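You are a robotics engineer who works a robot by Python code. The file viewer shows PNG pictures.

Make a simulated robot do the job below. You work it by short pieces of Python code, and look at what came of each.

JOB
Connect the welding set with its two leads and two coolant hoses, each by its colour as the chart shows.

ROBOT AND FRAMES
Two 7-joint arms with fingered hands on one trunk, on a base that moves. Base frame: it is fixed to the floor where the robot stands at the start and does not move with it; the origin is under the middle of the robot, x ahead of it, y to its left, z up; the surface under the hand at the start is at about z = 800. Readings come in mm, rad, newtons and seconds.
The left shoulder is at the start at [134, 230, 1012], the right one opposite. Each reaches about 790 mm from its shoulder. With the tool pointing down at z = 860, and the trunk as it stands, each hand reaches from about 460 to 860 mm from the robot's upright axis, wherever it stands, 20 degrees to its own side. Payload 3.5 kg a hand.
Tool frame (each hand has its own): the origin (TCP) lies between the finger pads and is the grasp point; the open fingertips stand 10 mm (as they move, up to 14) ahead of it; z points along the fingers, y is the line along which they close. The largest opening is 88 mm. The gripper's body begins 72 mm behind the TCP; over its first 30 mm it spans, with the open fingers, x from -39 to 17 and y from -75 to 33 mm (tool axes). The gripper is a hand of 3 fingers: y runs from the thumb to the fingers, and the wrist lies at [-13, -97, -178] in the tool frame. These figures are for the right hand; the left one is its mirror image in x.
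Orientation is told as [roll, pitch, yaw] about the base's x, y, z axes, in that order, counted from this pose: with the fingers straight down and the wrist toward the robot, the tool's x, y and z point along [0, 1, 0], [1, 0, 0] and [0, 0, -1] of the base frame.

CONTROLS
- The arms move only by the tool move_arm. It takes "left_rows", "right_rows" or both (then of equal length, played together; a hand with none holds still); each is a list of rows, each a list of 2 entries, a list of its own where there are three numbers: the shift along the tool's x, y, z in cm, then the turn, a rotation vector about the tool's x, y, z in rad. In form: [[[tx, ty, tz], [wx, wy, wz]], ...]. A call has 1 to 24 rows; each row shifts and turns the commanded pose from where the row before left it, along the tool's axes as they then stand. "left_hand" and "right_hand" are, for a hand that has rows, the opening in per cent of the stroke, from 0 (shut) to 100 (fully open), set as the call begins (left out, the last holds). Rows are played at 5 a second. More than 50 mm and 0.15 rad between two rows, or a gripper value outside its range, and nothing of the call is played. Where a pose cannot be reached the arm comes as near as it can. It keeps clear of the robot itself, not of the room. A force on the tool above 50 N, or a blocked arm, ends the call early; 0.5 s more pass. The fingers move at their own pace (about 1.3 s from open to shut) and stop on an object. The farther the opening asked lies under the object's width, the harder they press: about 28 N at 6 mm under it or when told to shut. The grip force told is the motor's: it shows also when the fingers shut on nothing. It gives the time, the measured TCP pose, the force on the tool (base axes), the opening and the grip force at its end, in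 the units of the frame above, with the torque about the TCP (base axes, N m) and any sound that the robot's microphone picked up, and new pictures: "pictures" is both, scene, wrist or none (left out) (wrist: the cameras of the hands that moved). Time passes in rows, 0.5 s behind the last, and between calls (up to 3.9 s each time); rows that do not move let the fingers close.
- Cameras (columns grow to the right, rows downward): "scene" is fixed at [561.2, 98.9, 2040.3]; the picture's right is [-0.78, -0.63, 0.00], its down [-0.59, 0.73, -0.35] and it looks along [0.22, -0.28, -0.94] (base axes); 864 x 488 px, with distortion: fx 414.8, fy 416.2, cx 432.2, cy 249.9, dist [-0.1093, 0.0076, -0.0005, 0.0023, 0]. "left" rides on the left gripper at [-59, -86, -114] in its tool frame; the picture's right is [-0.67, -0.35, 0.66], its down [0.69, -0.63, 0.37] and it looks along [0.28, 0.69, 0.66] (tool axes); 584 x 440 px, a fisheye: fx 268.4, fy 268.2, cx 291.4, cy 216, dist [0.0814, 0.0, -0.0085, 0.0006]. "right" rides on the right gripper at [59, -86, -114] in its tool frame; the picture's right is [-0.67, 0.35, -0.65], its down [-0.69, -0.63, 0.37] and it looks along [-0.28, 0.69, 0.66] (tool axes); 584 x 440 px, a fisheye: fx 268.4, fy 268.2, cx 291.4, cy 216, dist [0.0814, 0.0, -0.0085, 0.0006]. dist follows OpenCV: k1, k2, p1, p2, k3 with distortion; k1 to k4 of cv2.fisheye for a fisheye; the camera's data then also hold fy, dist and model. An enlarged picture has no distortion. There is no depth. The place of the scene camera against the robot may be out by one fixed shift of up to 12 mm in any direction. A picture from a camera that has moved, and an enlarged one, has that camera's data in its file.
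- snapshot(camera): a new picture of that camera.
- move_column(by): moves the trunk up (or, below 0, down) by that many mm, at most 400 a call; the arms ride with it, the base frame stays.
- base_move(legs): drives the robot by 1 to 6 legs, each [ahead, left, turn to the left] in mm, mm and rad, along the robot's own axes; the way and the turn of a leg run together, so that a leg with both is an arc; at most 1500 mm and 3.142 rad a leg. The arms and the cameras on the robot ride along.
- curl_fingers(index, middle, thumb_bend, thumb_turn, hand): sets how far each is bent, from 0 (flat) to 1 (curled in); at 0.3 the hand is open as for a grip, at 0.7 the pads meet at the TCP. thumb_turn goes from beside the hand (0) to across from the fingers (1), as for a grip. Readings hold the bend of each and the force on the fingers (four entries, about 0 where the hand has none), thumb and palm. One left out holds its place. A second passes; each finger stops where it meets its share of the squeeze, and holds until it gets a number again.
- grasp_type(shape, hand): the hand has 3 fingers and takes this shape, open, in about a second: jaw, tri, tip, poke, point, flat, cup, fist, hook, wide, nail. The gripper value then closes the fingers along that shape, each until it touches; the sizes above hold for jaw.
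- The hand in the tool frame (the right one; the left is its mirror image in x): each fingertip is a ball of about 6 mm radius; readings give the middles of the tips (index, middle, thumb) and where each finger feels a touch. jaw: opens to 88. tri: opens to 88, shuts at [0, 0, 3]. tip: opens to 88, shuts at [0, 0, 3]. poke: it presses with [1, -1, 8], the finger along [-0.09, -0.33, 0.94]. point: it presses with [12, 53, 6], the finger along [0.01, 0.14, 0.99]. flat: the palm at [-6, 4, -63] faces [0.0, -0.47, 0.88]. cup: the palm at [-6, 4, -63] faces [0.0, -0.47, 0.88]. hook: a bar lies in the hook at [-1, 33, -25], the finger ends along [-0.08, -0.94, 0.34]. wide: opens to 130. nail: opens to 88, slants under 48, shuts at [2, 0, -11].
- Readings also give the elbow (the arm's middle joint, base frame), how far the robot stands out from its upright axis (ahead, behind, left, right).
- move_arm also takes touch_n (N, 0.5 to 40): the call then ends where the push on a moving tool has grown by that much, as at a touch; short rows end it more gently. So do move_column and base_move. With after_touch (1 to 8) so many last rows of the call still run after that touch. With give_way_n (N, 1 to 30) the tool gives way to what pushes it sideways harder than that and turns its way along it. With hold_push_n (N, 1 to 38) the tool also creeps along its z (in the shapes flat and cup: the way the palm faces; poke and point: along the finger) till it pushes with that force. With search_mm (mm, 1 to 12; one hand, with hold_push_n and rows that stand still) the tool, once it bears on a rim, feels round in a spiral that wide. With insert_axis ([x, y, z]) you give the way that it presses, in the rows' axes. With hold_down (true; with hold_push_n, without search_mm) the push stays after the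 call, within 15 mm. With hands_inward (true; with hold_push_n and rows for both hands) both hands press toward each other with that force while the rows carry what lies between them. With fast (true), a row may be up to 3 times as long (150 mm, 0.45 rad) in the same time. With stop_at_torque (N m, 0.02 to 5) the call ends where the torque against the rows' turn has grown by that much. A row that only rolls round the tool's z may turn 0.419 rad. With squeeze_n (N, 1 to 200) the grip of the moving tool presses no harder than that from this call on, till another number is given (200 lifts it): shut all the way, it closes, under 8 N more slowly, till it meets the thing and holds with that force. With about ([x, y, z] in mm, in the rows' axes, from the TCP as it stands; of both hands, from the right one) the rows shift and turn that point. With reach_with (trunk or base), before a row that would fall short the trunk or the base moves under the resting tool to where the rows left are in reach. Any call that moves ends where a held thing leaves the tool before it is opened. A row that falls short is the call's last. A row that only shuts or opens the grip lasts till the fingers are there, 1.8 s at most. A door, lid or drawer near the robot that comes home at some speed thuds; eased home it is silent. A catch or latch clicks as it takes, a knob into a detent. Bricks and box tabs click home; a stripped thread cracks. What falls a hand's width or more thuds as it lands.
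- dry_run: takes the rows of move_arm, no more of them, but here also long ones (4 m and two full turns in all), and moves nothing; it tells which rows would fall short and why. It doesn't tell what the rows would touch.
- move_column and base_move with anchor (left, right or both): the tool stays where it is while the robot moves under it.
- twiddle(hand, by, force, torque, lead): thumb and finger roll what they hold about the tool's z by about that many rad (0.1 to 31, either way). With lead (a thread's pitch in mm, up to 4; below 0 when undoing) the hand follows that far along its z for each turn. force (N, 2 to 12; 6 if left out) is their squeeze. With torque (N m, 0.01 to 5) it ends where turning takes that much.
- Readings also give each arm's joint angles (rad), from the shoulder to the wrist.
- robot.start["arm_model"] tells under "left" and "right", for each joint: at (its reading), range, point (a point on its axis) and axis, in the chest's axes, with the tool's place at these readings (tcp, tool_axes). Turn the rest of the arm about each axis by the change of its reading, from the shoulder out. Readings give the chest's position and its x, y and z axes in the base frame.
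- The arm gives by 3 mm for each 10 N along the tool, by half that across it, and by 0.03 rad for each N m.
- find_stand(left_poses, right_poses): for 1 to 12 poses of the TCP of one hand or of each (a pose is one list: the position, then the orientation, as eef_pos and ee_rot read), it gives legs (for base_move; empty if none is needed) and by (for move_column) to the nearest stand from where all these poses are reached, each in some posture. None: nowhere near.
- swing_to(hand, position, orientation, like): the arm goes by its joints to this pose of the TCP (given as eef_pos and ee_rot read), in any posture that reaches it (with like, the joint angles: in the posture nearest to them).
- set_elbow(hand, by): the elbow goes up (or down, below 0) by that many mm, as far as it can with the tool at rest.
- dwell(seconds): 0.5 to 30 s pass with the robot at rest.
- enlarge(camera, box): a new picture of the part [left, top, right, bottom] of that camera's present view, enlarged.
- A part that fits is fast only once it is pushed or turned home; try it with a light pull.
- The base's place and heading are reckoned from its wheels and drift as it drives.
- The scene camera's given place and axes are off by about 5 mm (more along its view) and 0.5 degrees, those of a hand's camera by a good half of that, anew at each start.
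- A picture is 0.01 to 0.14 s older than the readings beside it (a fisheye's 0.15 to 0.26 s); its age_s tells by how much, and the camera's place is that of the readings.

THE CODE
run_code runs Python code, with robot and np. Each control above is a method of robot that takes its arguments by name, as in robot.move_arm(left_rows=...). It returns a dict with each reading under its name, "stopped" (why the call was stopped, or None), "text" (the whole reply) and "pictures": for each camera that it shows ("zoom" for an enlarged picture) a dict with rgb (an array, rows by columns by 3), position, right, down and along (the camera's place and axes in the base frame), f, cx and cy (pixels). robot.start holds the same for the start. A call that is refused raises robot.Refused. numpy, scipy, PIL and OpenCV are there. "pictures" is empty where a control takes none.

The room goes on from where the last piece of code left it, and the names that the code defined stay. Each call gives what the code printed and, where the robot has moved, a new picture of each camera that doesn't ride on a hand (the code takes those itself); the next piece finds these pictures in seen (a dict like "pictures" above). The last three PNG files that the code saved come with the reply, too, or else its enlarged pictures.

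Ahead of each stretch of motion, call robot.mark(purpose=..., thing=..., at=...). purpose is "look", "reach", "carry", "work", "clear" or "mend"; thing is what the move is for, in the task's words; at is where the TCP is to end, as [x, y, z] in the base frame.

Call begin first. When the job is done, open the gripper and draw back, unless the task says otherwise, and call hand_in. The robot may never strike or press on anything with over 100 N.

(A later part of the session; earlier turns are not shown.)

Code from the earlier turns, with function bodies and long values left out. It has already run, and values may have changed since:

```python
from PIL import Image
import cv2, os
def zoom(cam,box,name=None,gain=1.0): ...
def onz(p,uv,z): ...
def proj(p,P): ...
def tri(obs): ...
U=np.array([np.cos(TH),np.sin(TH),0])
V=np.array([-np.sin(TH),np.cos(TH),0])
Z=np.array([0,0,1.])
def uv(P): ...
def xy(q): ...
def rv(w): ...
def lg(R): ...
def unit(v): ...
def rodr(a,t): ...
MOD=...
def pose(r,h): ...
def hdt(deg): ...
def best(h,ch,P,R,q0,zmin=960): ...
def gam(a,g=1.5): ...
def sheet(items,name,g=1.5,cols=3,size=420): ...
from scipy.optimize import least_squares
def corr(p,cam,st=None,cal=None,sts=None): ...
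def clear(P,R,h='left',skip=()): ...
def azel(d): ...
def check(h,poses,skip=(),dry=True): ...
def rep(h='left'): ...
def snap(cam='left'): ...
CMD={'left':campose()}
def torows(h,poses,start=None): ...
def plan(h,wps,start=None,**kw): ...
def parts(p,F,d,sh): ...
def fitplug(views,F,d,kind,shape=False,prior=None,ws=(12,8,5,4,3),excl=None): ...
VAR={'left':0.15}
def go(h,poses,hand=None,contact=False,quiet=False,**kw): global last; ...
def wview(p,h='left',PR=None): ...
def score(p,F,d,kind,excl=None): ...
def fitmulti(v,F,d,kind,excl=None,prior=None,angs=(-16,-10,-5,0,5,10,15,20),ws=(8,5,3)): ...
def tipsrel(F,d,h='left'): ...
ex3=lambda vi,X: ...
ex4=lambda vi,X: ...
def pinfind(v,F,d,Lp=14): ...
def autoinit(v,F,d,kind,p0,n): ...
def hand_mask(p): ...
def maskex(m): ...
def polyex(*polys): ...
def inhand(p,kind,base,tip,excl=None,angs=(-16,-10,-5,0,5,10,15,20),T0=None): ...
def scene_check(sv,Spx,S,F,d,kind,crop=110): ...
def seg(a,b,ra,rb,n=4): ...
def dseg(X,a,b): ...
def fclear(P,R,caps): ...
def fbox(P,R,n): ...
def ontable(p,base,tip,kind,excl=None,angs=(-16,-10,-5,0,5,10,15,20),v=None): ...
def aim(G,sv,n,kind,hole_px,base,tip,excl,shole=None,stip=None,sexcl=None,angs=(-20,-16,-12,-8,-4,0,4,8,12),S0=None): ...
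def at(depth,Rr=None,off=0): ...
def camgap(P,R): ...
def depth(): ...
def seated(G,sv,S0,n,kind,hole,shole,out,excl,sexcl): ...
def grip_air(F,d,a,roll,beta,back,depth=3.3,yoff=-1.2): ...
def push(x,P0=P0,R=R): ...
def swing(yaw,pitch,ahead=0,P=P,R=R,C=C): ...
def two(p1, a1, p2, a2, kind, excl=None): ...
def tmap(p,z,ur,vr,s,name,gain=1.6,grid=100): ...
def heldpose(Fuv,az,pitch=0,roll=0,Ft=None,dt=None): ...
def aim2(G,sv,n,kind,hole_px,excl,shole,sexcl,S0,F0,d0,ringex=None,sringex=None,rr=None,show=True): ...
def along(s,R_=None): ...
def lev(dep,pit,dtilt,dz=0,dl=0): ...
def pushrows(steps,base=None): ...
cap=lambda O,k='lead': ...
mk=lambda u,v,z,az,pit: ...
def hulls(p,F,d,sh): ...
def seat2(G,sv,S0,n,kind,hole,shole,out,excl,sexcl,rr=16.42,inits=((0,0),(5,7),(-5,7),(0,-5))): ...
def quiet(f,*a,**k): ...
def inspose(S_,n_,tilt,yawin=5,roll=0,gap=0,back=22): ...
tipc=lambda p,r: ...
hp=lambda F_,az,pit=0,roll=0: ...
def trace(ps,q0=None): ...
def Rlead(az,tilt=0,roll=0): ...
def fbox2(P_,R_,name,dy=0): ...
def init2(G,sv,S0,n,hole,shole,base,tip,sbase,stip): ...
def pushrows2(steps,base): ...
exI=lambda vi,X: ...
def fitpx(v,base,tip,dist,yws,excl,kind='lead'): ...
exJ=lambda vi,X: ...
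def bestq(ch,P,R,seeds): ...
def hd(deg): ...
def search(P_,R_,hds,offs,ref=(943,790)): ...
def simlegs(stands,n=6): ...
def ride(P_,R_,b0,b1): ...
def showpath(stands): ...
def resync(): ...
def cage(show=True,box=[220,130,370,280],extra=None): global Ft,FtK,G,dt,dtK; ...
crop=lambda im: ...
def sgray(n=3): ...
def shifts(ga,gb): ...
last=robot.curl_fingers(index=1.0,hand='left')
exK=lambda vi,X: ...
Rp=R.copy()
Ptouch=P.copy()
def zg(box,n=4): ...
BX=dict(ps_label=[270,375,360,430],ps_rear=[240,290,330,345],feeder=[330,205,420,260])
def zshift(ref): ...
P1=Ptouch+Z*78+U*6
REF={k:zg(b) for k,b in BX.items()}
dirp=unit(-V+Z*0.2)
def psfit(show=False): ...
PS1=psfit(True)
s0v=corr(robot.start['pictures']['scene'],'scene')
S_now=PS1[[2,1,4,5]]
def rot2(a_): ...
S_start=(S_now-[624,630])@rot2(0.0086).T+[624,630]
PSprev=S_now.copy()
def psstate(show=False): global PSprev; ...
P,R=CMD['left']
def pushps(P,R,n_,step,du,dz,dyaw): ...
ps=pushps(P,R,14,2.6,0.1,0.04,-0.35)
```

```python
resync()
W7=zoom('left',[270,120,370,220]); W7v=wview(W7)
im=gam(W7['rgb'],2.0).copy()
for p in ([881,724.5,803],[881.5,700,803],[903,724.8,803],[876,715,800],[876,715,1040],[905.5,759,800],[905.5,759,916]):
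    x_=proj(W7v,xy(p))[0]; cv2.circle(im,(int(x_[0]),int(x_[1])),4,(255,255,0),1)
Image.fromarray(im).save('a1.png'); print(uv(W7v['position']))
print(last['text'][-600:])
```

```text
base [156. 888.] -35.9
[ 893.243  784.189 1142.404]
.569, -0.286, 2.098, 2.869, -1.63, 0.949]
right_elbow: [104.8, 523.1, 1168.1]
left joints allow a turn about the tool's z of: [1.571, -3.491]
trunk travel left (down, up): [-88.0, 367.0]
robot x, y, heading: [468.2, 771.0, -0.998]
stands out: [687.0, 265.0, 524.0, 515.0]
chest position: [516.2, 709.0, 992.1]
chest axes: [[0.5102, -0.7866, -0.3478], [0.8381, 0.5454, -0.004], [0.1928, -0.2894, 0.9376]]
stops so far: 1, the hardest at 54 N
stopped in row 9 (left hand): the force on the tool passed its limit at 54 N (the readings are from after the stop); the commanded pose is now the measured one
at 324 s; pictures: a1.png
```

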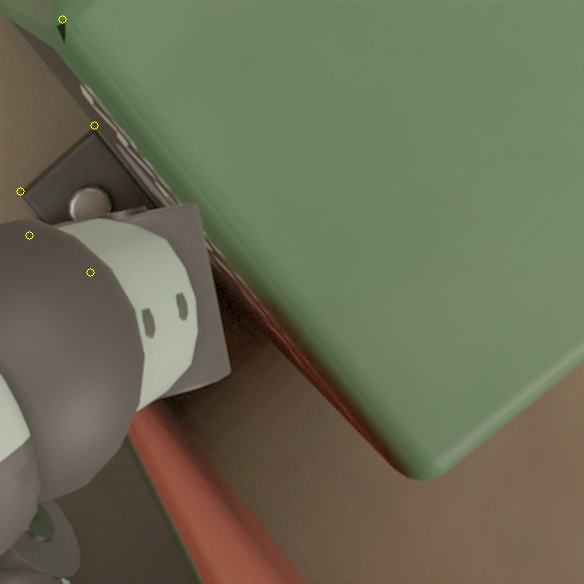

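```python
for px in ((168,414),(230,492),(300,574)): print('rear bottom edge',uv(onz(W7v,px,800)).round(1))
for px in ((22,195),(95,133),(160,207)): print('tab',uv(onz(W7v,px,803)).round(1))
for px in ((225,275),(390,465)): print('block bottom',uv(onz(W7v,px,800)).round(1))
W8=zoom('left',[290,165,400,305]); W8v=wview(W8); sheet([W8],'a1.png',2.0)
```

```text
rear bottom edge [873.9 659.9 800. ]
rear bottom edge [873.1 633.3 800. ]
rear bottom edge [873.2 602.7 800. ]
tab [880.8 723.7 803. ]
tab [902.1 723.5 803. ]
tab [903.2 701.2 803. ]
block bottom [905.4 677.8 800. ]
block bottom [908.5 611.2 800. ]
at 324 s; pictures: a1.png
```

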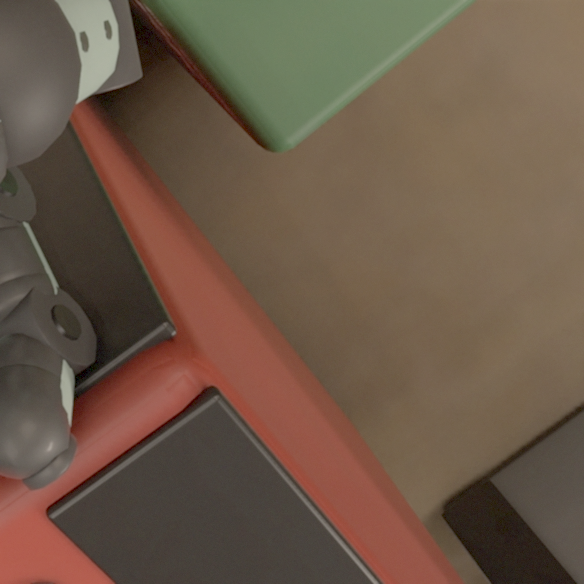

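```python
from scipy.optimize import fsolve
CR=np.array([[162,120],[162,-120],[-162,-120],[-162,120.]])
def normals(W,F_,c_):
    act=np.ones(4,bool)
    for _ in range(3):
        A_=np.c_[np.ones(4),CR][act]; b_=np.array([W-F_[2],-F_[2]*c_[0]+F_[0]*c_[2],-F_[2]*c_[1]+F_[1]*c_[2]])
        N=np.zeros(4); N[act]=A_@np.linalg.lstsq(A_.T@A_,b_,rcond=None)[0]
        if N.min()>=-1e-6: break
        act[N.argmin()]=False
    return N
def slide(W,mu,dirF,c_=np.array([150,120,220.])):
    def f(x):
        F_=dirF*x[0]; N=normals(W,F_,c_); r=CR-x[1:]*100; vel=np.c_[r[:,1],-r[:,0]]; vel/=np.sqrt((vel**2).sum(1)+4)[:,None]; fr=-mu*N[:,None]*vel
        return np.r_[fr.sum(0)+F_[:2],((CR[:,0]*fr[:,1]-CR[:,1]*fr[:,0]).sum()+c_[0]*F_[1]-c_[1]*F_[0])/150]
    s=least_squares(f,[43,-0.9,0.1]); return s.x[0],s.x[1:]*100,normals(W,dirF*s.x[0],c_),s.cost
d0=unit(np.array([-0.8,-41.5,12.3]))
for W,mu in ((110,0.8),(120,0.6),(140,0.5),(160,0.45),(180,0.4),(200,0.35)):
    o_=slide(W,mu,d0); print(W,mu,round(o_[0],1),(o_[1]+[708,611]).round(0),o_[2].round(0),round(o_[3],3))
for W,mu in ((140,0.5),(180,0.4)):
    print(W,mu)
    for el in (5,15,25,35):
        print('  el',el,[ (az,round(o_[0],1),(o_[1]+[708,611]).round(0).tolist()) for az in (-12,0,12,25) for o_ in [slide(W,mu,np.array([np.sin(np.radians(az))*np.cos(np.radians(el)),-np.cos(np.radians(az))*np.cos(np.radians(el)),np.sin(np.radians(el))]))]])
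```

```text
110 0.8 41.9 [546. 491.] [ 0. 43. 49.  6.] 0.0
120 0.6 38.3 [545. 492.] [ 5. 44. 50. 10.] 0.0
140 0.5 39.5 [545. 492.] [ 9. 50. 55. 15.] 0.0
160 0.45 42.0 [545. 492.] [13. 55. 61. 19.] 0.0
180 0.4 43.4 [545. 492.] [17. 61. 67. 23.] 0.0
200 0.35 43.6 [544. 493.] [21. 66. 72. 28.] 0.0
140 0.5
  el 5 [(-12, np.float64(46.8), [544.0, 494.0]), (0, np.float64(42.0), [545.0, 492.0]), (12, np.float64(39.7), [546.0, 491.0]), (25, np.float64(39.1), [546.0, 491.0])]
  el 15 [(-12, np.float64(43.6), [544.0, 493.0]), (0, np.float64(39.5), [545.0, 492.0]), (12, np.float64(37.5), [546.0, 491.0]), (25, np.float64(37.0), [546.0, 491.0])]
  el 25 [(-12, np.float64(41.9), [545.0, 493.0]), (0, np.float64(38.4), [545.0, 492.0]), (12, np.float64(36.6), [546.0, 491.0]), (25, np.float64(36.1), [546.0, 491.0])]
  el 35 [(-12, np.float64(41.6), [545.0, 492.0]), (0, np.float64(38.5), [545.0, 492.0]), (12, np.float64(36.8), [546.0, 491.0]), (25, np.float64(36.4), [546.0, 491.0])]
180 0.4
  el 5 [(-12, np.float64(51.1), [528.0, 512.0]), (0, np.float64(45.3), [545.0, 493.0]), (12, np.float64(42.2), [545.0, 492.0]), (25, np.float64(41.2), [546.0, 491.0])]
  el 15 [(-12, np.float64(48.3), [541.0, 497.0]), (0, np.float64(43.2), [545.0, 492.0]), (12, np.float64(40.5), [546.0, 492.0]), (25, np.float64(39.5), [546.0, 491.0])]
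  el 25 [(-12, np.float64(47.2), [543.0, 494.0]), (0, np.float64(42.5), [545.0, 492.0]), (12, np.float64(40.1), [546.0, 491.0]), (25, np.float64(39.2), [546.0, 491.0])]
  el 35 [(-12, np.float64(47.4), [544.0, 493.0]), (0, np.float64(43.2), [545.0, 492.0]), (12, np.float64(40.9), [546.0, 491.0]), (25, np.float64(40.0), [546.0, 491.0])]
at 324 s; pictures: none, as the robot has not moved
```

```python
P,R=CMD['left']; kt=np.array([-3.5,-3,-16.]); c_=P+R@kt; ps=[]; yaw=0
for k in range(24):
    if k<6: c_=c_+(U*5.5-V*13+Z*3.5)/6
    else: c_=c_+(U*(0.45-0.006*(k-6))-V*0.9+Z*0.05)*2.0; yaw-=0.3
    R_=rodr(Z,np.radians(yaw))@R; ps.append((c_-R_@kt,R_))
robot.mark(purpose='work',thing='power source (ease it aside from the WORK socket)',at=[float(x) for x in ps[-1][0]])
go('left',ps,contact=True,touch_n=30)
if not last['stopped']: CMD['left']=ps[-1]
psstate(True); sheet([snap('left')],'a1.png',1.8)
```

```text
t 326.4 stopped: stopped in row 7 (left hand): the force on the tool changed by as much as was asked; the commanded pose now lies on the row's line, as far along as the tool got | tcp [ 861.9  702.  1018.6] F [-5.2 14.2 -4. ] gap 37.6 grip 16.8
   tips [[-3.2, -12.7, -29.0], [13.2, -4.2, -41.7], [-32.1, 30.7, -31.2]] ff [19.7, 0.0, 0.0, 0.0, 8.1, 5.2] q [2.323, 1.412, -1.709, 1.489, -1.48, 1.326, -0.648] elbow [ 671. 1072. 1130.]
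    left_touch : [[-3.8, -3.2, -17.3], None, [-29.4, 0.5, -60.7]]
    left joints allow a turn about the tool's z of : [1.571, -3.491]
    stops so far : 1, the hardest at 54 N
    stopped in row 7 (left hand) : the force on the tool changed by as much as was asked; the commanded pose now lies on the row's line, as far along as the tool got
   miss [-17.1  44.8  -4.9] [0.09 0.05 6.28]
screws 4 turn -3.8 deg centre shift [-1.5 -5.3] corners RL,RR,FR,FL [[876.0, 715.0], [863.0, 475.0], [540.0, 492.0], [551.0, 732.0]] res 0.2
at 326 s; pictures: scene, a2.png, a1.png
```

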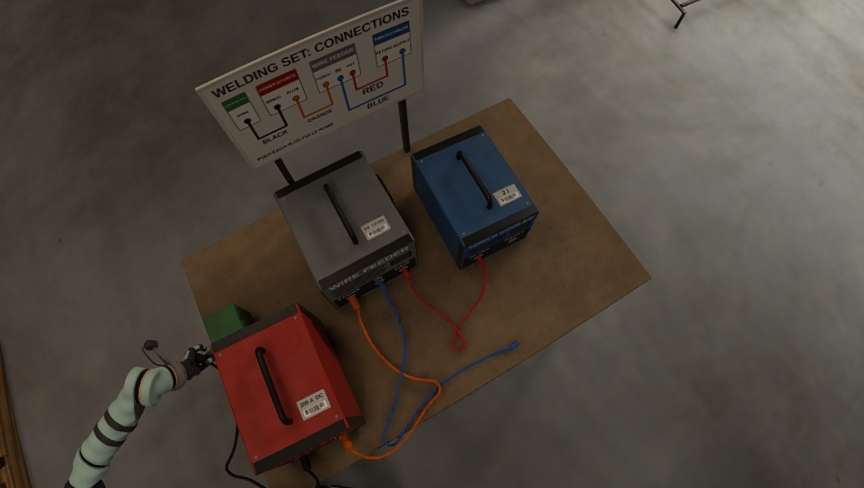

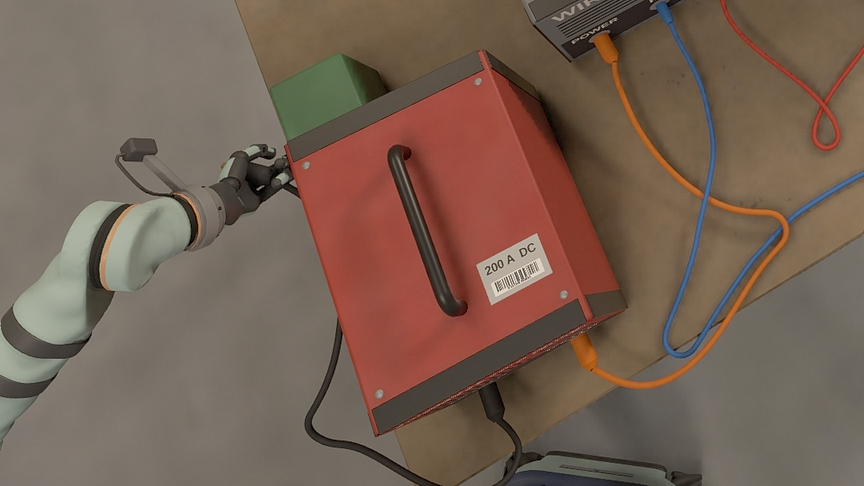

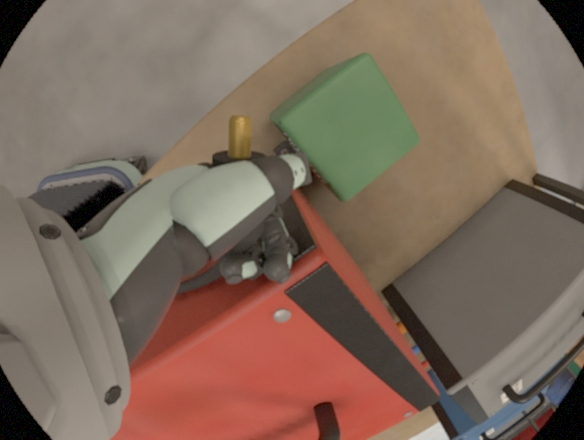

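```python
P,R=CMD['left']; ps=[(P+(U*1.0-V*13.5+Z*4.5)*k/5,R) for k in range(1,6)]
go('left',ps,contact=True)
if not last['stopped']:
    CMD['left']=ps[-1]; F0=np.linalg.norm(last['left_wrist_force']); print('force',F0)
    P,R=CMD['left']; c_=P+R@kt; ps=[]; yaw=0
    for k in range(24):
        c_=c_+(U*(0.38-0.006*k)-V*0.93+Z*0.07)*1.8; yaw-=0.27
        R_=rodr(Z,np.radians(yaw))@R; ps.append((c_-R_@kt,R_))
    go('left',ps,contact=True,touch_n=float(np.clip(47-F0,3,20)))
    if not last['stopped']: CMD['left']=ps[-1]
psstate(True); sheet([snap('left')],'a1.png',1.8)
```

```text
t 327.9 stopped: None | tcp [ 860.5  700.9 1022.3] F [-13.3  39.8 -12.8] gap 34.7 grip 27.3
   tips [[-2.3, -10.3, -29.4], [12.4, -3.3, -41.2], [-32.1, 30.7, -31.2]] ff [40.6, 1.5, 0.0, 0.1, 6.9, 5.2] q [2.323, 1.386, -1.703, 1.468, -1.482, 1.332, -0.634] elbow [ 671. 1068. 1133.]
    left_touch : [[-4.1, 0.2, -18.0], [11.1, 0.8, -22.4], [-29.2, 0.8, -60.3]]
    left joints allow a turn about the tool's z of : [1.571, -3.316]
    stops so far : 1, the hardest at 54 N
   miss [-1.5 11.6 -1.3] [-0.22  0.35  0.62]
force 43.85715449045914
t 328.9 stopped: stopped in row 3 (left hand): the force on the tool changed by as much as was asked; the commanded pose now lies on the row's line, as far along as the tool got | tcp [ 862.4  701.5 1020.5] F [-1.4 12.8 -2.1] gap 35.9 grip 15.9
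   tips [[-3.0, -11.2, -28.6], [12.4, -2.6, -41.8], [-32.1, 30.7, -31.2]] ff [18.6, 0.0, 0.0, 0.0, 8.0, 5.9] q [2.32, 1.408, -1.7, 1.484, -1.48, 1.33, -0.634] elbow [ 669. 1071. 1134.]
    left_touch : [[-3.9, -0.6, -16.8], None, [-30.3, 0.7, -61.1]]
    left joints allow a turn about the tool's z of : [1.571, -3.491]
    stops so far : 1, the hardest at 54 N
    stopped in row 3 (left hand) : the force on the tool changed by as much as was asked; the commanded pose now lies on the row's line, as far along as the tool got
   miss [-12.   52.7  -5.8] [-0.18  0.52  7.13]
screws 4 turn -4.1 deg centre shift [-1.2 -5.6] corners RL,RR,FR,FL [[877.0, 713.0], [863.0, 474.0], [539.0, 493.0], [552.0, 733.0]] res 0.2
at 329 s; pictures: scene, a2.png, a1.png
```

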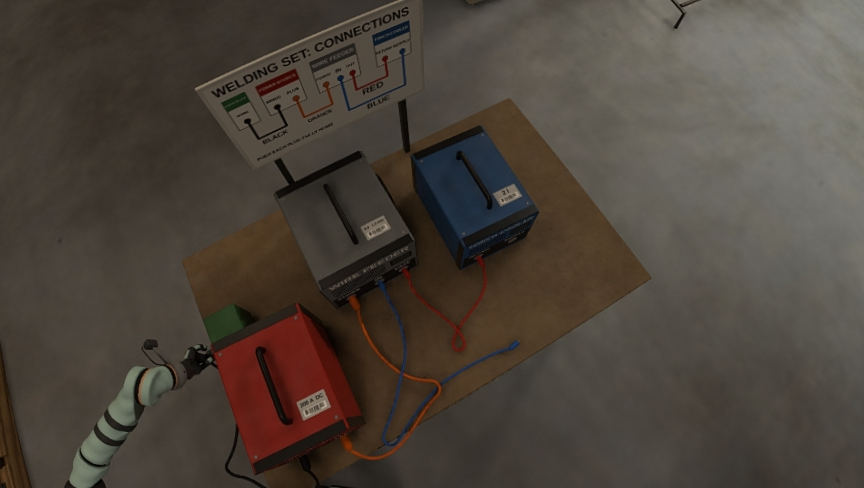

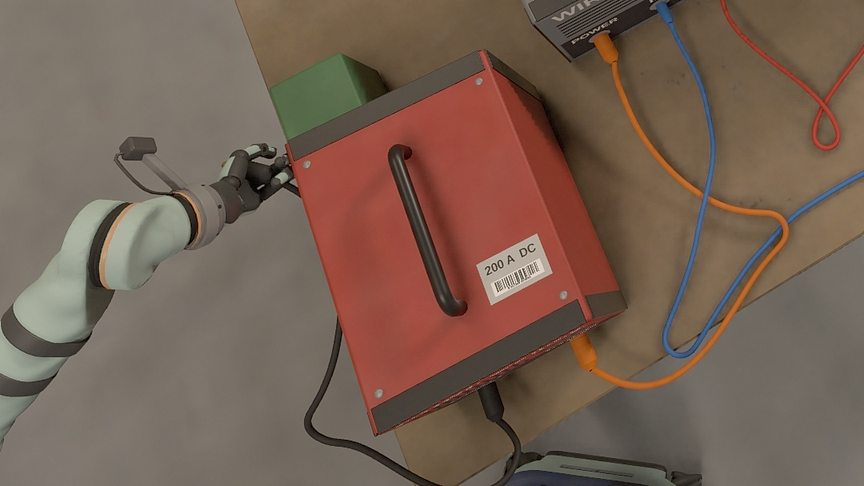

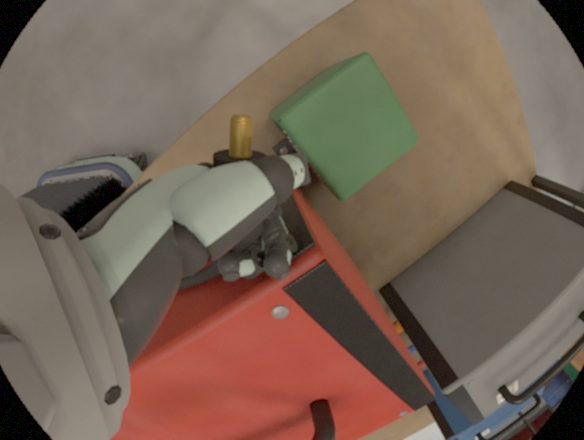

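```python
def Fuv(): return uv(np.array(last['left_wrist_force']))
def mv(dvec,n_,dyaw=0,**kw):
    global last
    P,R=CMD['left']; c_=P+R@kt; ps=[]
    for k in range(1,n_+1):
        R_=rodr(Z,np.radians(dyaw*k/n_))@R; ps.append((c_+xy(dvec)*k/n_-R_@kt,R_))
    last=robot.move_arm(left_rows=torows('left',ps),**kw)
    if last['stopped']: print('STOP',last['stopped']); resync()
    else: CMD['left']=ps[-1]
    f=Fuv(); print('t',last['t'],'tcp',uv(pose(last,'left')[0]).round(1),'F',f.round(1),round(np.linalg.norm(f),1),last['left_finger forces'])
    return np.linalg.norm(f)
f=mv([0.5,-14,3.5],5)
for i in range(3):
    if last['stopped'] or f>46.5: break
    step=3.0 if f>41 else 4.5
    f=mv(np.array([0.25,-0.96,0.06])*step,4)
psstate()
```

```text
t 330.3 tcp [ 862.5  699.5 1022.7] F [-8.1 36.9 -9.1] 38.8 [38.2, 1.0, 0.0, 0.1, 7.2, 6.0]
t 331.3 tcp [ 861.8  699.8 1024.2] F [-8.8 43.6 -9. ] 45.4 [45.4, 1.4, 0.0, 0.0, 8.9, 7.5]
t 332.2 tcp [ 863.5  694.  1024.4] F [ -6.4  42.9 -10.9] 44.7 [45.3, 1.8, 0.0, 0.1, 7.1, 6.1]
t 333.4 tcp [ 865.2  692.6 1024.1] F [-7.3 45.8 -9.4] 47.3 [46.3, 2.7, 0.1, 0.0, 7.0, 6.2]
screws 4 turn -5.2 deg centre shift [-0.9 -7.2] corners RL,RR,FR,FL [[879.0, 708.0], [860.0, 469.0], [537.0, 495.0], [555.0, 734.0]] res 0.3
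at 333 s; pictures: scene, 908_zoom.png
```

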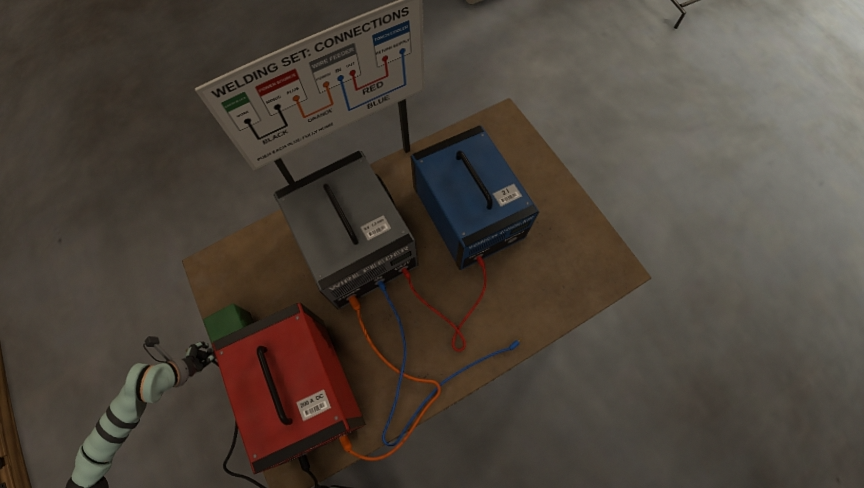

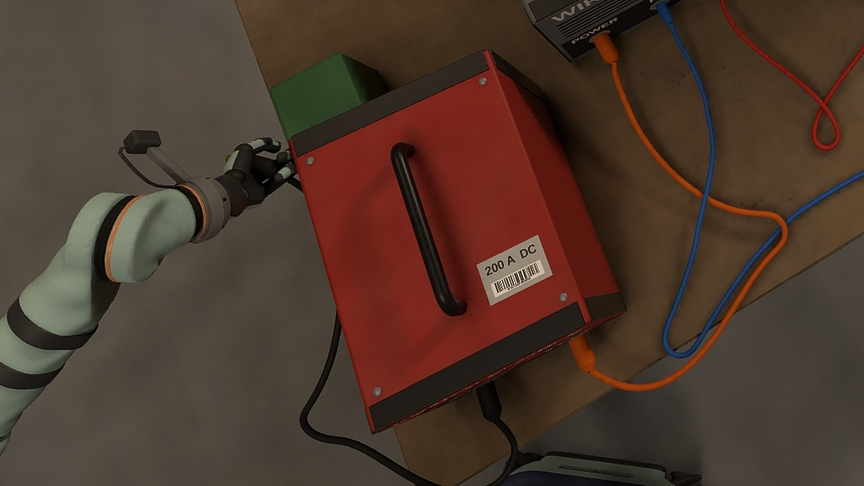

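```python
f=mv([0.5,-1.0,4.5],4)
for i in range(2):
    if last['stopped'] or f>46: break
    f=mv(np.array([0.22,-0.96,0.17])*(4 if f>43.5 else 6),5)
psstate(); print(last['left_touch']); sheet([zoom('left',[210,200,350,340])],'a1.png',1.8)
```

```text
STOP stopped in row 4 (left hand): the force on the tool passed its limit at 51 N (the readings are from after the stop); the commanded pose is now the measured one
base [160. 891.] -35.5
t 334.8 tcp [ 863.2  694.2 1024.4] F [-3.1 17.5 -3.6] 18.1 [21.2, 0.0, 0.1, 0.0, 7.5, 6.2]
screws 4 turn -5.2 deg centre shift [-0.8 -7.2] corners RL,RR,FR,FL [[879.0, 708.0], [860.0, 469.0], [537.0, 494.0], [555.0, 734.0]] res 0.2
[[-3.2, 2.7, -18.0], None, [-30.1, 0.2, -61.4]]
at 335 s; hardest force stop 51 N; pictures: scene, a1.png
```

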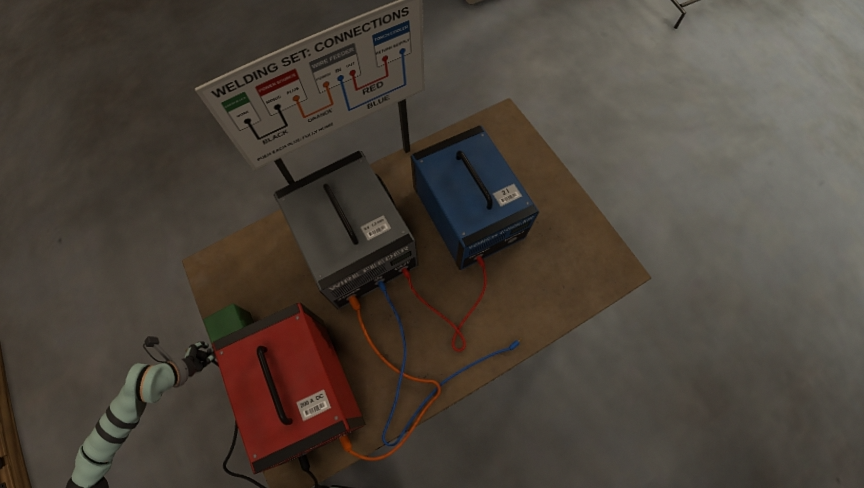

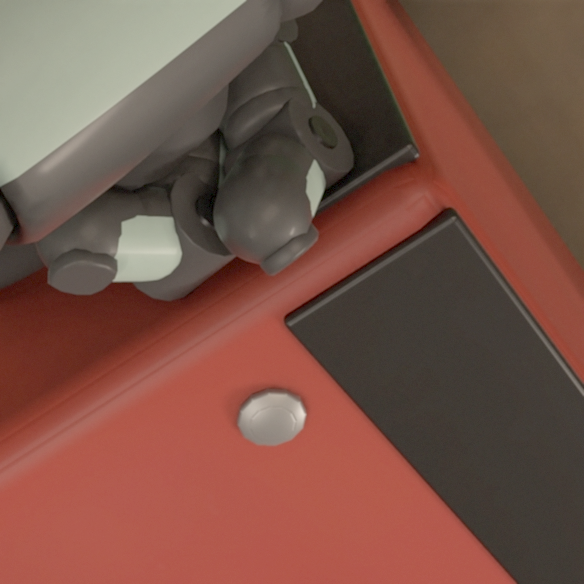

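```python
Gl=zoom('left',[210,200,350,340]); Glv=wview(Gl); fl_=snap('left'); flv=wview(fl_)
Zp=zoom('scene',[190,300,340,440]); Zpv=corr(Zp,'scene')
Hl=zoom('left',[260,340,400,440]); Hlv=wview(Hl)
sheet([Zp,Hl],'a1.png',1.8)
print(last['right_joint angles'],[k for k in last if 'right joints' in k]); Pr,Rr_=pose(last,'right'); print(uv(Pr),azel(Rr_[:,1]))
```

```text
[1.395, 2.569, -0.283, 2.098, 2.868, -1.628, 0.951] []
[ 252.575  432.45  1120.7  ] (-35.6, 0.1)
at 335 s; pictures: a1.png
```

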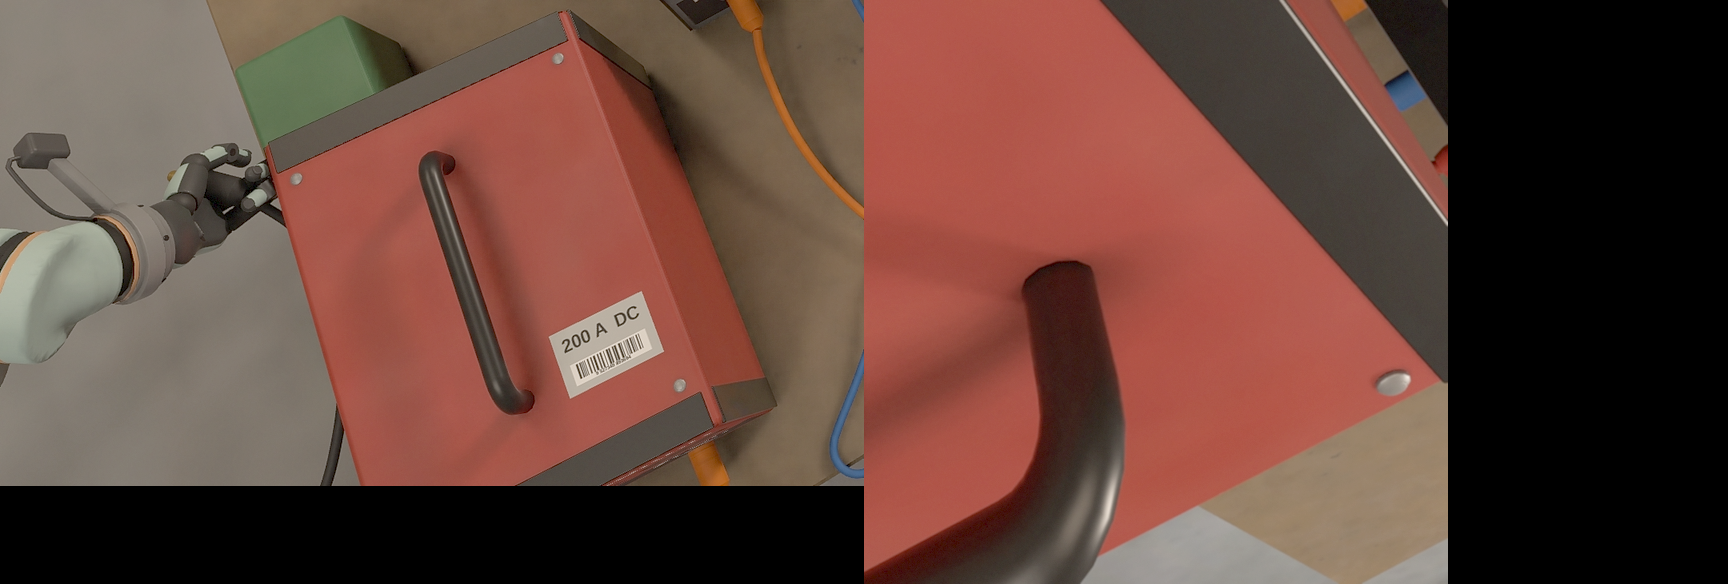

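```python
for nm,a_,b_ in (('screw RL',(Glv,(272,420)),(Zpv,(296,178))),('screw RR',(Hlv,(529,384)),(Zpv,(558,59))),('post',(Hlv,(195,283)),(Zpv,(444,161))),('bend',(Hlv,(190,535)),(Zpv,(431,172)))):
    X,e=tri([a_,b_]); print(nm,uv(X).round(1),e)
for z_ in (1080,1090): print(z_,[uv(onz(Zpv,px,z_)).round(0).tolist() for px in ((432,185),(497,385))])
print('posts',[uv(onz(Zpv,px,1042)).round(0).tolist() for px in ((444,161),(523,401))])
print('rear-left screw, hand cam on z=1042',uv(onz(Glv,(272,420),1042)).round(1),'scene',uv(onz(Zpv,(296,178),1042)).round(1))
ch=(np.array(last['chest position']),np.array(last['chest axes']).T); qr=np.array(last['right_joint angles'])
def Rdown(az,lean=0,tilt=0):
    y_=hdt(az); R_=np.array([np.cross(y_,-Z),y_,-Z]).T
    return R_@rv(np.array([np.radians(lean),0,0]))@rv(np.array([0,np.radians(tilt),0]))
for az in (-36,-60,-75,-95,60,85):
    for lean in (0,20):
        R_=Rdown(az,lean); P_=xy([740,612,1060]); b=best('right',ch,P_,R_,qr,zmin=900)
        print(az,lean,'z',uv(R_[:,2]).round(2),None if b is None else (round(float(b[0]),2),uv(b[2][3]).round(0)),'wrist',uv(P_+R_@np.array([-13,-97,-178.])).round(0))
Pl,Rl=CMD['left']; print('left wrist',uv(Pl+Rl@np.array([13,-97,-178.])).round(0))
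```

```text
screw RL [ 841.8  698.4 1044. ] [2.4, 2.4]
screw RR [ 828.8  495.6 1041.5] [3.0, 3.0]
post [ 798.8  599.5 1042.1] [1.8, 1.8]
bend [ 786.8  599.5 1076.2] [3.3, 3.3]
1080 [[774.0, 603.0, 1080.0], [628.0, 613.0, 1080.0]]
1090 [[771.0, 600.0, 1090.0], [626.0, 609.0, 1090.0]]
posts [[797.0, 600.0, 1042.0], [615.0, 613.0, 1042.0]]
rear-left screw, hand cam on z=1042 [ 842.7  695.3 1042. ] scene [ 840.6  700.6 1042. ]
-36 0 z [ 0.  0. -1.] None wrist [ 654.  658. 1238.]
-36 20 z [-0.28  0.2  -0.94] None wrist [ 708.  619. 1260.]
-60 0 z [ 0.  0. -1.] None wrist [ 680.  690. 1238.]
-60 20 z [-0.17  0.3  -0.94] None wrist [ 714.  632. 1260.]
-75 0 z [ 0.  0. -1.] None wrist [ 702.  702. 1238.]
-75 20 z [-0.09  0.33 -0.94] None wrist [ 720.  638. 1260.]
-95 0 z [ 0.  0. -1.] None wrist [ 736.  710. 1238.]
-95 20 z [ 0.03  0.34 -0.94] None wrist [ 730.  643. 1260.]
60 0 z [ 0.  0. -1.] None wrist [ 703.  521. 1238.]
60 20 z [-0.17 -0.3  -0.94] None wrist [ 736.  579. 1260.]
85 0 z [ 0.  0. -1.] None wrist [ 744.  514. 1238.]
85 20 z [-0.03 -0.34 -0.94] None wrist [ 750.  581. 1260.]
left wrist [ 813.  817. 1177.]
at 335 s; pictures: none, as the robot has not moved
```

```python
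print(list(CMD.keys()),list(MOD.keys()))
CMD['right']=pose(last,'right'); VAR['right']=0.35
def dr(h,poses): return robot.dry_run(**{h+'_rows':torows(h,poses)[:24]})['text'].split('\n')[0][:260]
def traceh(h,ps):
    ch=(np.array(last['chest position']),np.array(last['chest axes']).T); q=np.array(last[h+'_joint angles']); out=[]
    for P_,R_ in ps:
        b=best(h,ch,P_,R_,q,zmin=900)
        if b is None: out.append(None); continue
        q=b[1]; out.append(round(float(b[0]),2))
    return out,q,(None if b is None else uv(b[2][3]).round(0))
for az,lean in ((-36,0),(-60,0),(-60,15),(-75,10),(-50,25),(60,10)):
    R_=Rdown(az,lean); P_=xy([745,628,1060])
    ps=plan('right',[(xy([520,560,1150]),Rdown(-36+(az+36)*0.6,lean*0.6)),(P_+Z*70,R_),(P_,R_)],vmax=45,wmax=0.14,blend=50)
    t_=traceh('right',ps); print(az,lean,len(ps),dr('right',ps),t_[0][::2],t_[2])
```

```text
['left'] ['left', 'right']
-36 0 15 right hand would fall short: row 6, 7, 8, 9, 10, 11, 12, 13 (row 6: joint 2 at its end (1 is at the shoulder); short by 15.0 mm and 0.0 rad; the last pose is in reach with the trunk moved by 50.0 mm; with reach_with the robot looks for a place from which the r [0.07, 0.18, 0.1, -0.17, -0.45, -0.85, None, None] None
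-60 0 15 right hand would fall short: row 6, 7, 8, 9, 10, 11, 12, 13 (row 6: joint 2 at its end (1 is at the shoulder); short by 30.0 mm and 0.017 rad; no clear posture reaches the last pose from here; it does with the base 100.0 mm ahead and 0.0 to the left; it does w [0.07, 0.17, 0.06, -0.24, -0.55, None, None, None] None
-60 15 15 right hand would fall short: row 6, 7, 8, 9, 10, 11, 12, 13 (row 6: joint 2 at its end (1 is at the shoulder); short by 36.0 mm and 0.035 rad; no clear posture reaches the last pose from here; it does with the base 71.0 mm ahead and 71.0 to the left; it does w [0.06, 0.12, 0.04, -0.27, -0.62, None, None, None] None
-75 10 15 right hand would fall short: row 6, 7, 8, 9, 10, 11, 12, 13 (row 6: joint 2 at its end (1 is at the shoulder); short by 41.0 mm and 0.052 rad; no clear posture reaches the last pose from here; it does with the base 71.0 mm ahead and 71.0 to the left; it does w [0.06, 0.13, 0.02, -0.3, -0.65, None, None, None] None
-50 25 15 right hand would fall short: row 6, 7, 8, 9, 10, 11, 12, 13 (row 6: joint 2 at its end (1 is at the shoulder); short by 38.0 mm and 0.035 rad; no clear posture reaches the last pose from here; it does with the base 200.0 mm ahead and 0.0 to the left; it does w [0.05, 0.09, 0.03, -0.29, -0.67, None, None, None] None
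60 10 15 right hand would fall short: row 7, 8, 9, 10, 11, 12, 13 (row 7: joint 2 at its end (1 is at the shoulder); short by 28.0 mm and 0.087 rad; no clear posture reaches the last pose from here; it does with the base 200.0 mm ahead and 0.0 to the left; with reach_w [0.05, 0.16, 0.18, -0.08, -0.43, None, None, None] None
at 335 s; pictures: scene
```

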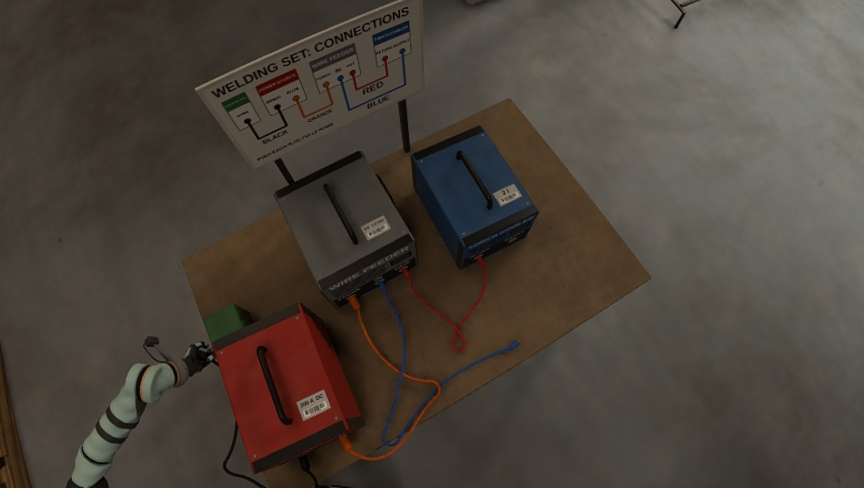

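```python
T,a_=psstate()
C2=xy([563,489,1005]); TIPr=np.array([0,2,9.])
for az,lean,roll in ((60,-65,0),(45,-65,0),(60,-50,0),(60,-65,30),(60,-65,-30),(45,-65,-30),(70,-65,-45),(45,-65,30)):
    R_=Rdown(az,lean)@rv(np.array([0,0,np.radians(roll)])); P_=C2-R_@TIPr-hdt(85)*14
    ps=plan('right',[(xy([440,400,1060]),rv(lg(R_@CMD['right'][1].T)*0.7)@CMD['right'][1]),(P_-hdt(85)*25,R_),(P_,R_)],vmax=40,wmax=0.14,blend=40)
    t_=traceh('right',ps); c_=min(clear(p,r,'right') for p,r in ps[:-2])
    print(az,lean,roll,len(ps),dr('right',ps)[:110],t_[0][::3],t_[0][-1],t_[2],c_,'wrist',uv(P_+R_@np.array([-13,-97,-178.])).round(0))
```

```text
screws 4 turn -5.2 deg centre shift [-0.8 -7.1] corners RL,RR,FR,FL [[879.0, 708.0], [860.0, 469.0], [537.0, 494.0], [555.0, 734.0]] res 0.2
60 -65 0 16 right hand would fall short: row 9, 10, 11, 12, 13, 14, 15 (row 9: joint 1, 5 at its end (1 is at the shoulder [0.09, 0.32, 0.25, -0.41, -0.04, -0.32] -0.32 [200. 342. 906.] (35.9, 'power', 0) wrist [467. 286. 994.]
45 -65 0 14 right hand would fall short: row 9, 10, 11, 12, 13 (row 9: joint 1, 5 at its end (1 is at the shoulder); short [0.11, 0.3, 0.34, -0.75, -0.14] -0.2 [147. 333. 910.] (38.6, 'power', 0) wrist [422. 316. 994.]
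60 -50 0 15 right hand would fall short: row 9, 10, 11, 12, 13, 14 (row 9: joint 5 at its end (1 is at the shoulder); shor [0.09, 0.32, 0.21, -0.39, 0.09] 0.04 [228. 350. 906.] (34.0, 'power', 0) wrist [ 470.  289. 1049.]
60 -65 30 13 right hand would fall short: row 8, 9, 10, 11, 12 (row 8: joint 5 at its end (1 is at the shoulder); short by  [0.1, 0.34, 0.2, 0.11, -0.04] -0.04 [152. 333. 910.] (42.2, 'power', 0) wrist [ 424.  314. 1000.]
60 -65 -30 19 right hand would fall short: row 10, 11, 12, 13, 14, 15, 16, 17, 18 (row 10: joint 1, 5 at its end (1 is at th [0.09, 0.3, 0.28, -0.09, -0.56, -0.27, -0.36] -0.36 [267. 369. 900.] (33.3, 'power', 0) wrist [ 513.  269. 1012.]
45 -65 -30 17 right hand would fall short: row 10, 11, 12, 13, 14, 15, 16 (row 10: joint 1, 5 at its end (1 is at the should [0.1, 0.28, 0.3, -0.1, -0.35, -0.24] -0.28 [197. 340. 911.] (33.1, 'power', 0) wrist [ 461.  289. 1012.]
70 -65 -45 21 right hand would fall short: row 10, 11, 12, 13, 14, 15, 16, 17, 18, 19, 20 (row 10: joint 1, 5 at its end (1  [0.09, 0.3, 0.23, -0.12, -0.83, -0.32, -0.72] -0.88 [329. 399. 943.] (32.9, 'power', 1) wrist [ 569.  265. 1029.]
45 -65 30 12 right hand would fall short: row 8, 9, 10, 11 (row 8: joint 5 at its end (1 is at the shoulder); short by 5.0  [0.11, 0.32, 0.34, 0.15] 0.43 [117. 334. 904.] (44.1, 'power', 0) wrist [ 387.  355. 1000.]
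at 335 s; pictures: scene, 926_zoom.png
```

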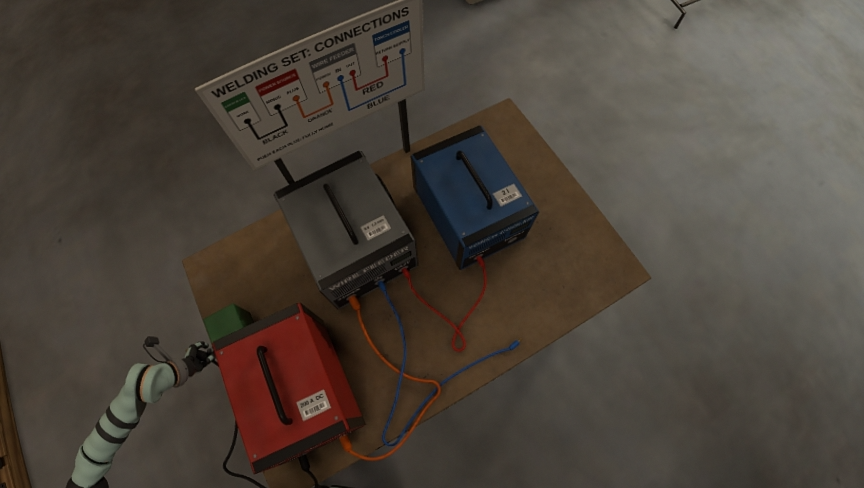

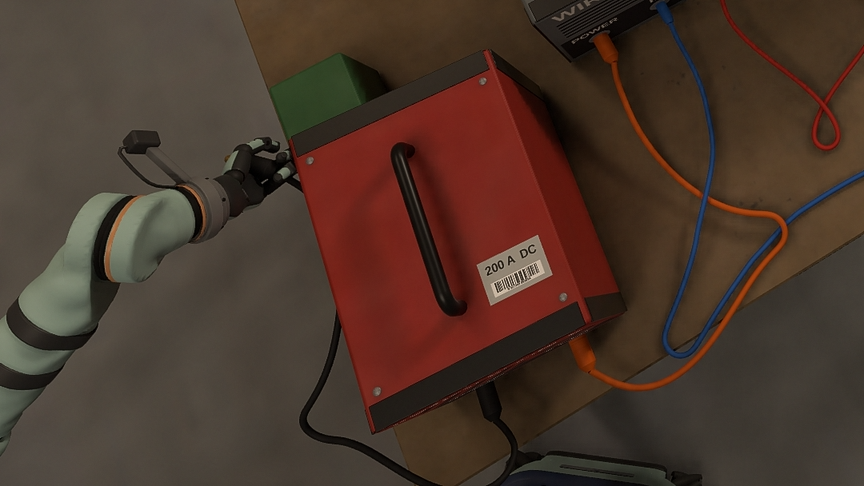

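```python
for az,lean,tilt in ((-30,0,45),(-30,0,60),(-20,0,60),(-30,0,75),(-20,-15,60),(-10,-15,55),(-35,-15,65),(-10,0,50)):
    R_=Rdown(az,lean,tilt); P_=C2-R_@TIPr-hdt(85)*14
    ps=plan('right',[(xy([440,405,1060]),rv(lg(R_@CMD['right'][1].T)*0.7)@CMD['right'][1]),(P_-hdt(85)*25,R_),(P_,R_)],vmax=40,wmax=0.14,blend=40)
    t_=traceh('right',ps); c_=min(clear(p,r,'right') for p,r in ps[:-2])
    print(az,lean,tilt,'z',azel(R_[:,2]),len(ps),dr('right',ps)[:110],t_[0][::3],t_[0][-1],t_[2],c_,'wrist',uv(P_+R_@np.array([-13,-97,-178.])).round(0))
```

```text
-30 0 45 z (60.0, -45.0) 10 every row is in reach [0.1, 0.43, 0.57, 0.57] 0.57 [234. 354. 903.] (47.2, 'power', 2) wrist [ 405.  402. 1128.]
-30 0 60 z (60.0, -30.0) 10 every row is in reach [0.09, 0.4, 0.56, 0.55] 0.55 [177. 339. 901.] (49.3, 'power', 2) wrist [ 392.  379. 1087.]
-20 0 60 z (70.0, -30.0) 11 every row is in reach [0.08, 0.32, 0.55, 0.73] 0.69 [194. 342. 900.] (45.2, 'power', 0) wrist [ 411.  351. 1087.]
-30 0 75 z (60.0, -15.0) 12 every row is in reach [0.08, 0.33, 0.32, 0.57] 0.53 [135. 335. 901.] (46.0, 'power', 2) wrist [ 384.  365. 1041.]
-20 -15 60 z (61.5, -28.9) 11 every row is in reach [0.09, 0.38, 0.3, 0.64] 0.59 [152. 334. 907.] (45.3, 'power', 0) wrist [ 394.  357. 1059.]
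-10 -15 55 z (69.7, -33.6) 11 every row is in reach [0.09, 0.32, 0.55, 0.65] 0.7 [182. 338. 906.] (42.7, 'power', 0) wrist [ 415.  338. 1073.]
-35 -15 65 z (48.1, -24.1) 11 every row is in reach [0.1, 0.37, 0.43, 0.44] 0.39 [121. 331. 915.] (45.8, 'power', 2) wrist [ 369.  397. 1044.]
-10 0 50 z (80.0, -40.0) 10 every row is in reach [0.08, 0.29, 0.51, 0.68] 0.68 [237. 352. 910.] (43.4, 'power', 0) wrist [ 438.  343. 1115.]
at 335 s; pictures: scene
```

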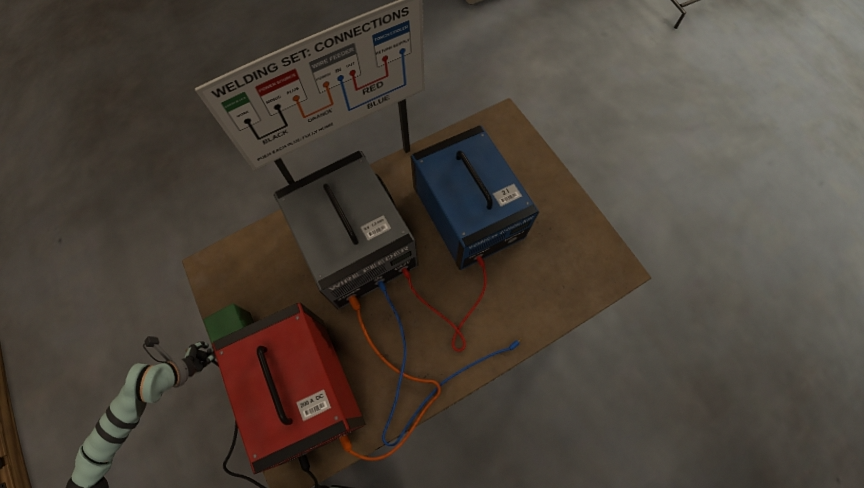

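```python
RR_=Rdown(-15,0,68); C2=xy([567,489,1005]); P_=C2-RR_@TIPr-hdt(85)*16
ps=plan('right',[(xy([440,405,1060]),rv(lg(RR_@CMD['right'][1].T)*0.7)@CMD['right'][1]),(P_-hdt(85)*22,RR_),(P_,RR_)],vmax=38,wmax=0.13,blend=45)
c_,t_=check('right',ps,skip=('power',)); print(min(clear(p,r,'right') for p,r in ps), traceh('right',ps+[(P_+hdt(110)*60,rodr(Z,-0.15)@RR_)])[0])
if t_.startswith('every'):
    robot.mark(purpose='reach',thing='power source (second hand to turn it)',at=[float(x) for x in P_+hdt(85)*16])
    go('right',ps,hand=0)
    if not last['stopped']:
        P,R=CMD['right']; go('right',[(P+hdt(85)*2.5*k,RR_) for k in range(1,15)],contact=True,touch_n=4)
    rep('left')
sheet([snap('right'),zoom('scene',[270,360,410,470])],'a1.png',1.8)
```

```text
12 rows; least clearance (123.6, 'powerH', 0, 11) | every row is in reach
(6.3, 'power', 2) [0.07, 0.15, 0.22, 0.26, 0.25, 0.21, 0.16, 0.49, 0.57, 0.59, 0.57, 0.61, 0.43]
t 338.4 stopped: None | tcp [ 561.7  465.1 1008.4] F [ 0.2 -0.8 -0.8] gap 0.0 grip 27.9
   tips [[4.6, 0.2, 2.7], [-9.9, -0.5, 2.4], [-1.9, -0.5, 1.1]] ff [0.0, 0.0, 0.0, 0.1, 0.0, 0.1] q [1.229, 1.154, -0.382, 1.754, 2.344, -1.08, 1.051] elbow [164. 322. 941.]
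    left_touch : [[-4.0, 3.2, -17.7], None, [-30.5, 1.5, -60.7]]
    right joints allow a turn about the tool's z of : [1.396, -1.396]
    stops so far : 2, the hardest at 54 N
   miss [-0.5  0.  -0.4] [0.02 0.2  0.24]
t 340.4 stopped: stopped in row 7 (right hand): the force on the tool changed by as much as was asked; the commanded pose now lies on the row's line, as far along as the tool got | tcp [ 562.1  476.7 1008. ] F [-0.3  0.1 -0.6] gap 0.0 grip 27.6
   tips [[4.9, -2.8, 2.1], [-9.8, -0.1, 1.5], [-1.0, 2.0, -0.1]] ff [0.0, 0.0, 0.0, 0.1, 0.1, 0.1] q [1.237, 1.154, -0.398, 1.791, 2.307, -1.047, 1.086] elbow [164. 325. 938.]
    left_touch : [[-7.6, 19.9, -48.9], None, [-29.8, 1.1, -60.9]]
    right joints allow a turn about the tool's z of : [1.396, -1.571]
    stops so far : 2, the hardest at 54 N
    stopped in row 7 (right hand) : the force on the tool changed by as much as was asked; the commanded pose now lies on the row's line, as far along as the tool got
   miss [ -2.1 -24.4   0.1] [0.08 0.09 0.01]
t 340.4 stopped: stopped in row 7 (right hand): the force on the tool changed by as much as was asked; the commanded pose now lies on the row's line, as far along as the tool got | tcp [ 865.9  694.9 1024.8] F [-2.   5.8 -1.6] gap 31.4 grip 11.5
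   tips [[-4.2, -5.7, -30.5], [12.1, 1.1, -44.8], [-31.5, 31.0, -30.9]] ff [11.5, 0.0, 0.0, 0.0, 6.7, 5.1] q [2.323, 1.391, -1.686, 1.456, -1.484, 1.349, -0.627] elbow [ 673. 1066. 1131.]
    left_touch : [[-7.6, 19.9, -48.9], None, [-29.8, 1.1, -60.9]]
    right joints allow a turn about the tool's z of : [1.396, -1.571]
    stops so far : 2, the hardest at 54 N
    stopped in row 7 (right hand) : the force on the tool changed by as much as was asked; the commanded pose now lies on the row's line, as far along as the tool got
at 340 s; pictures: scene, a1.png
```

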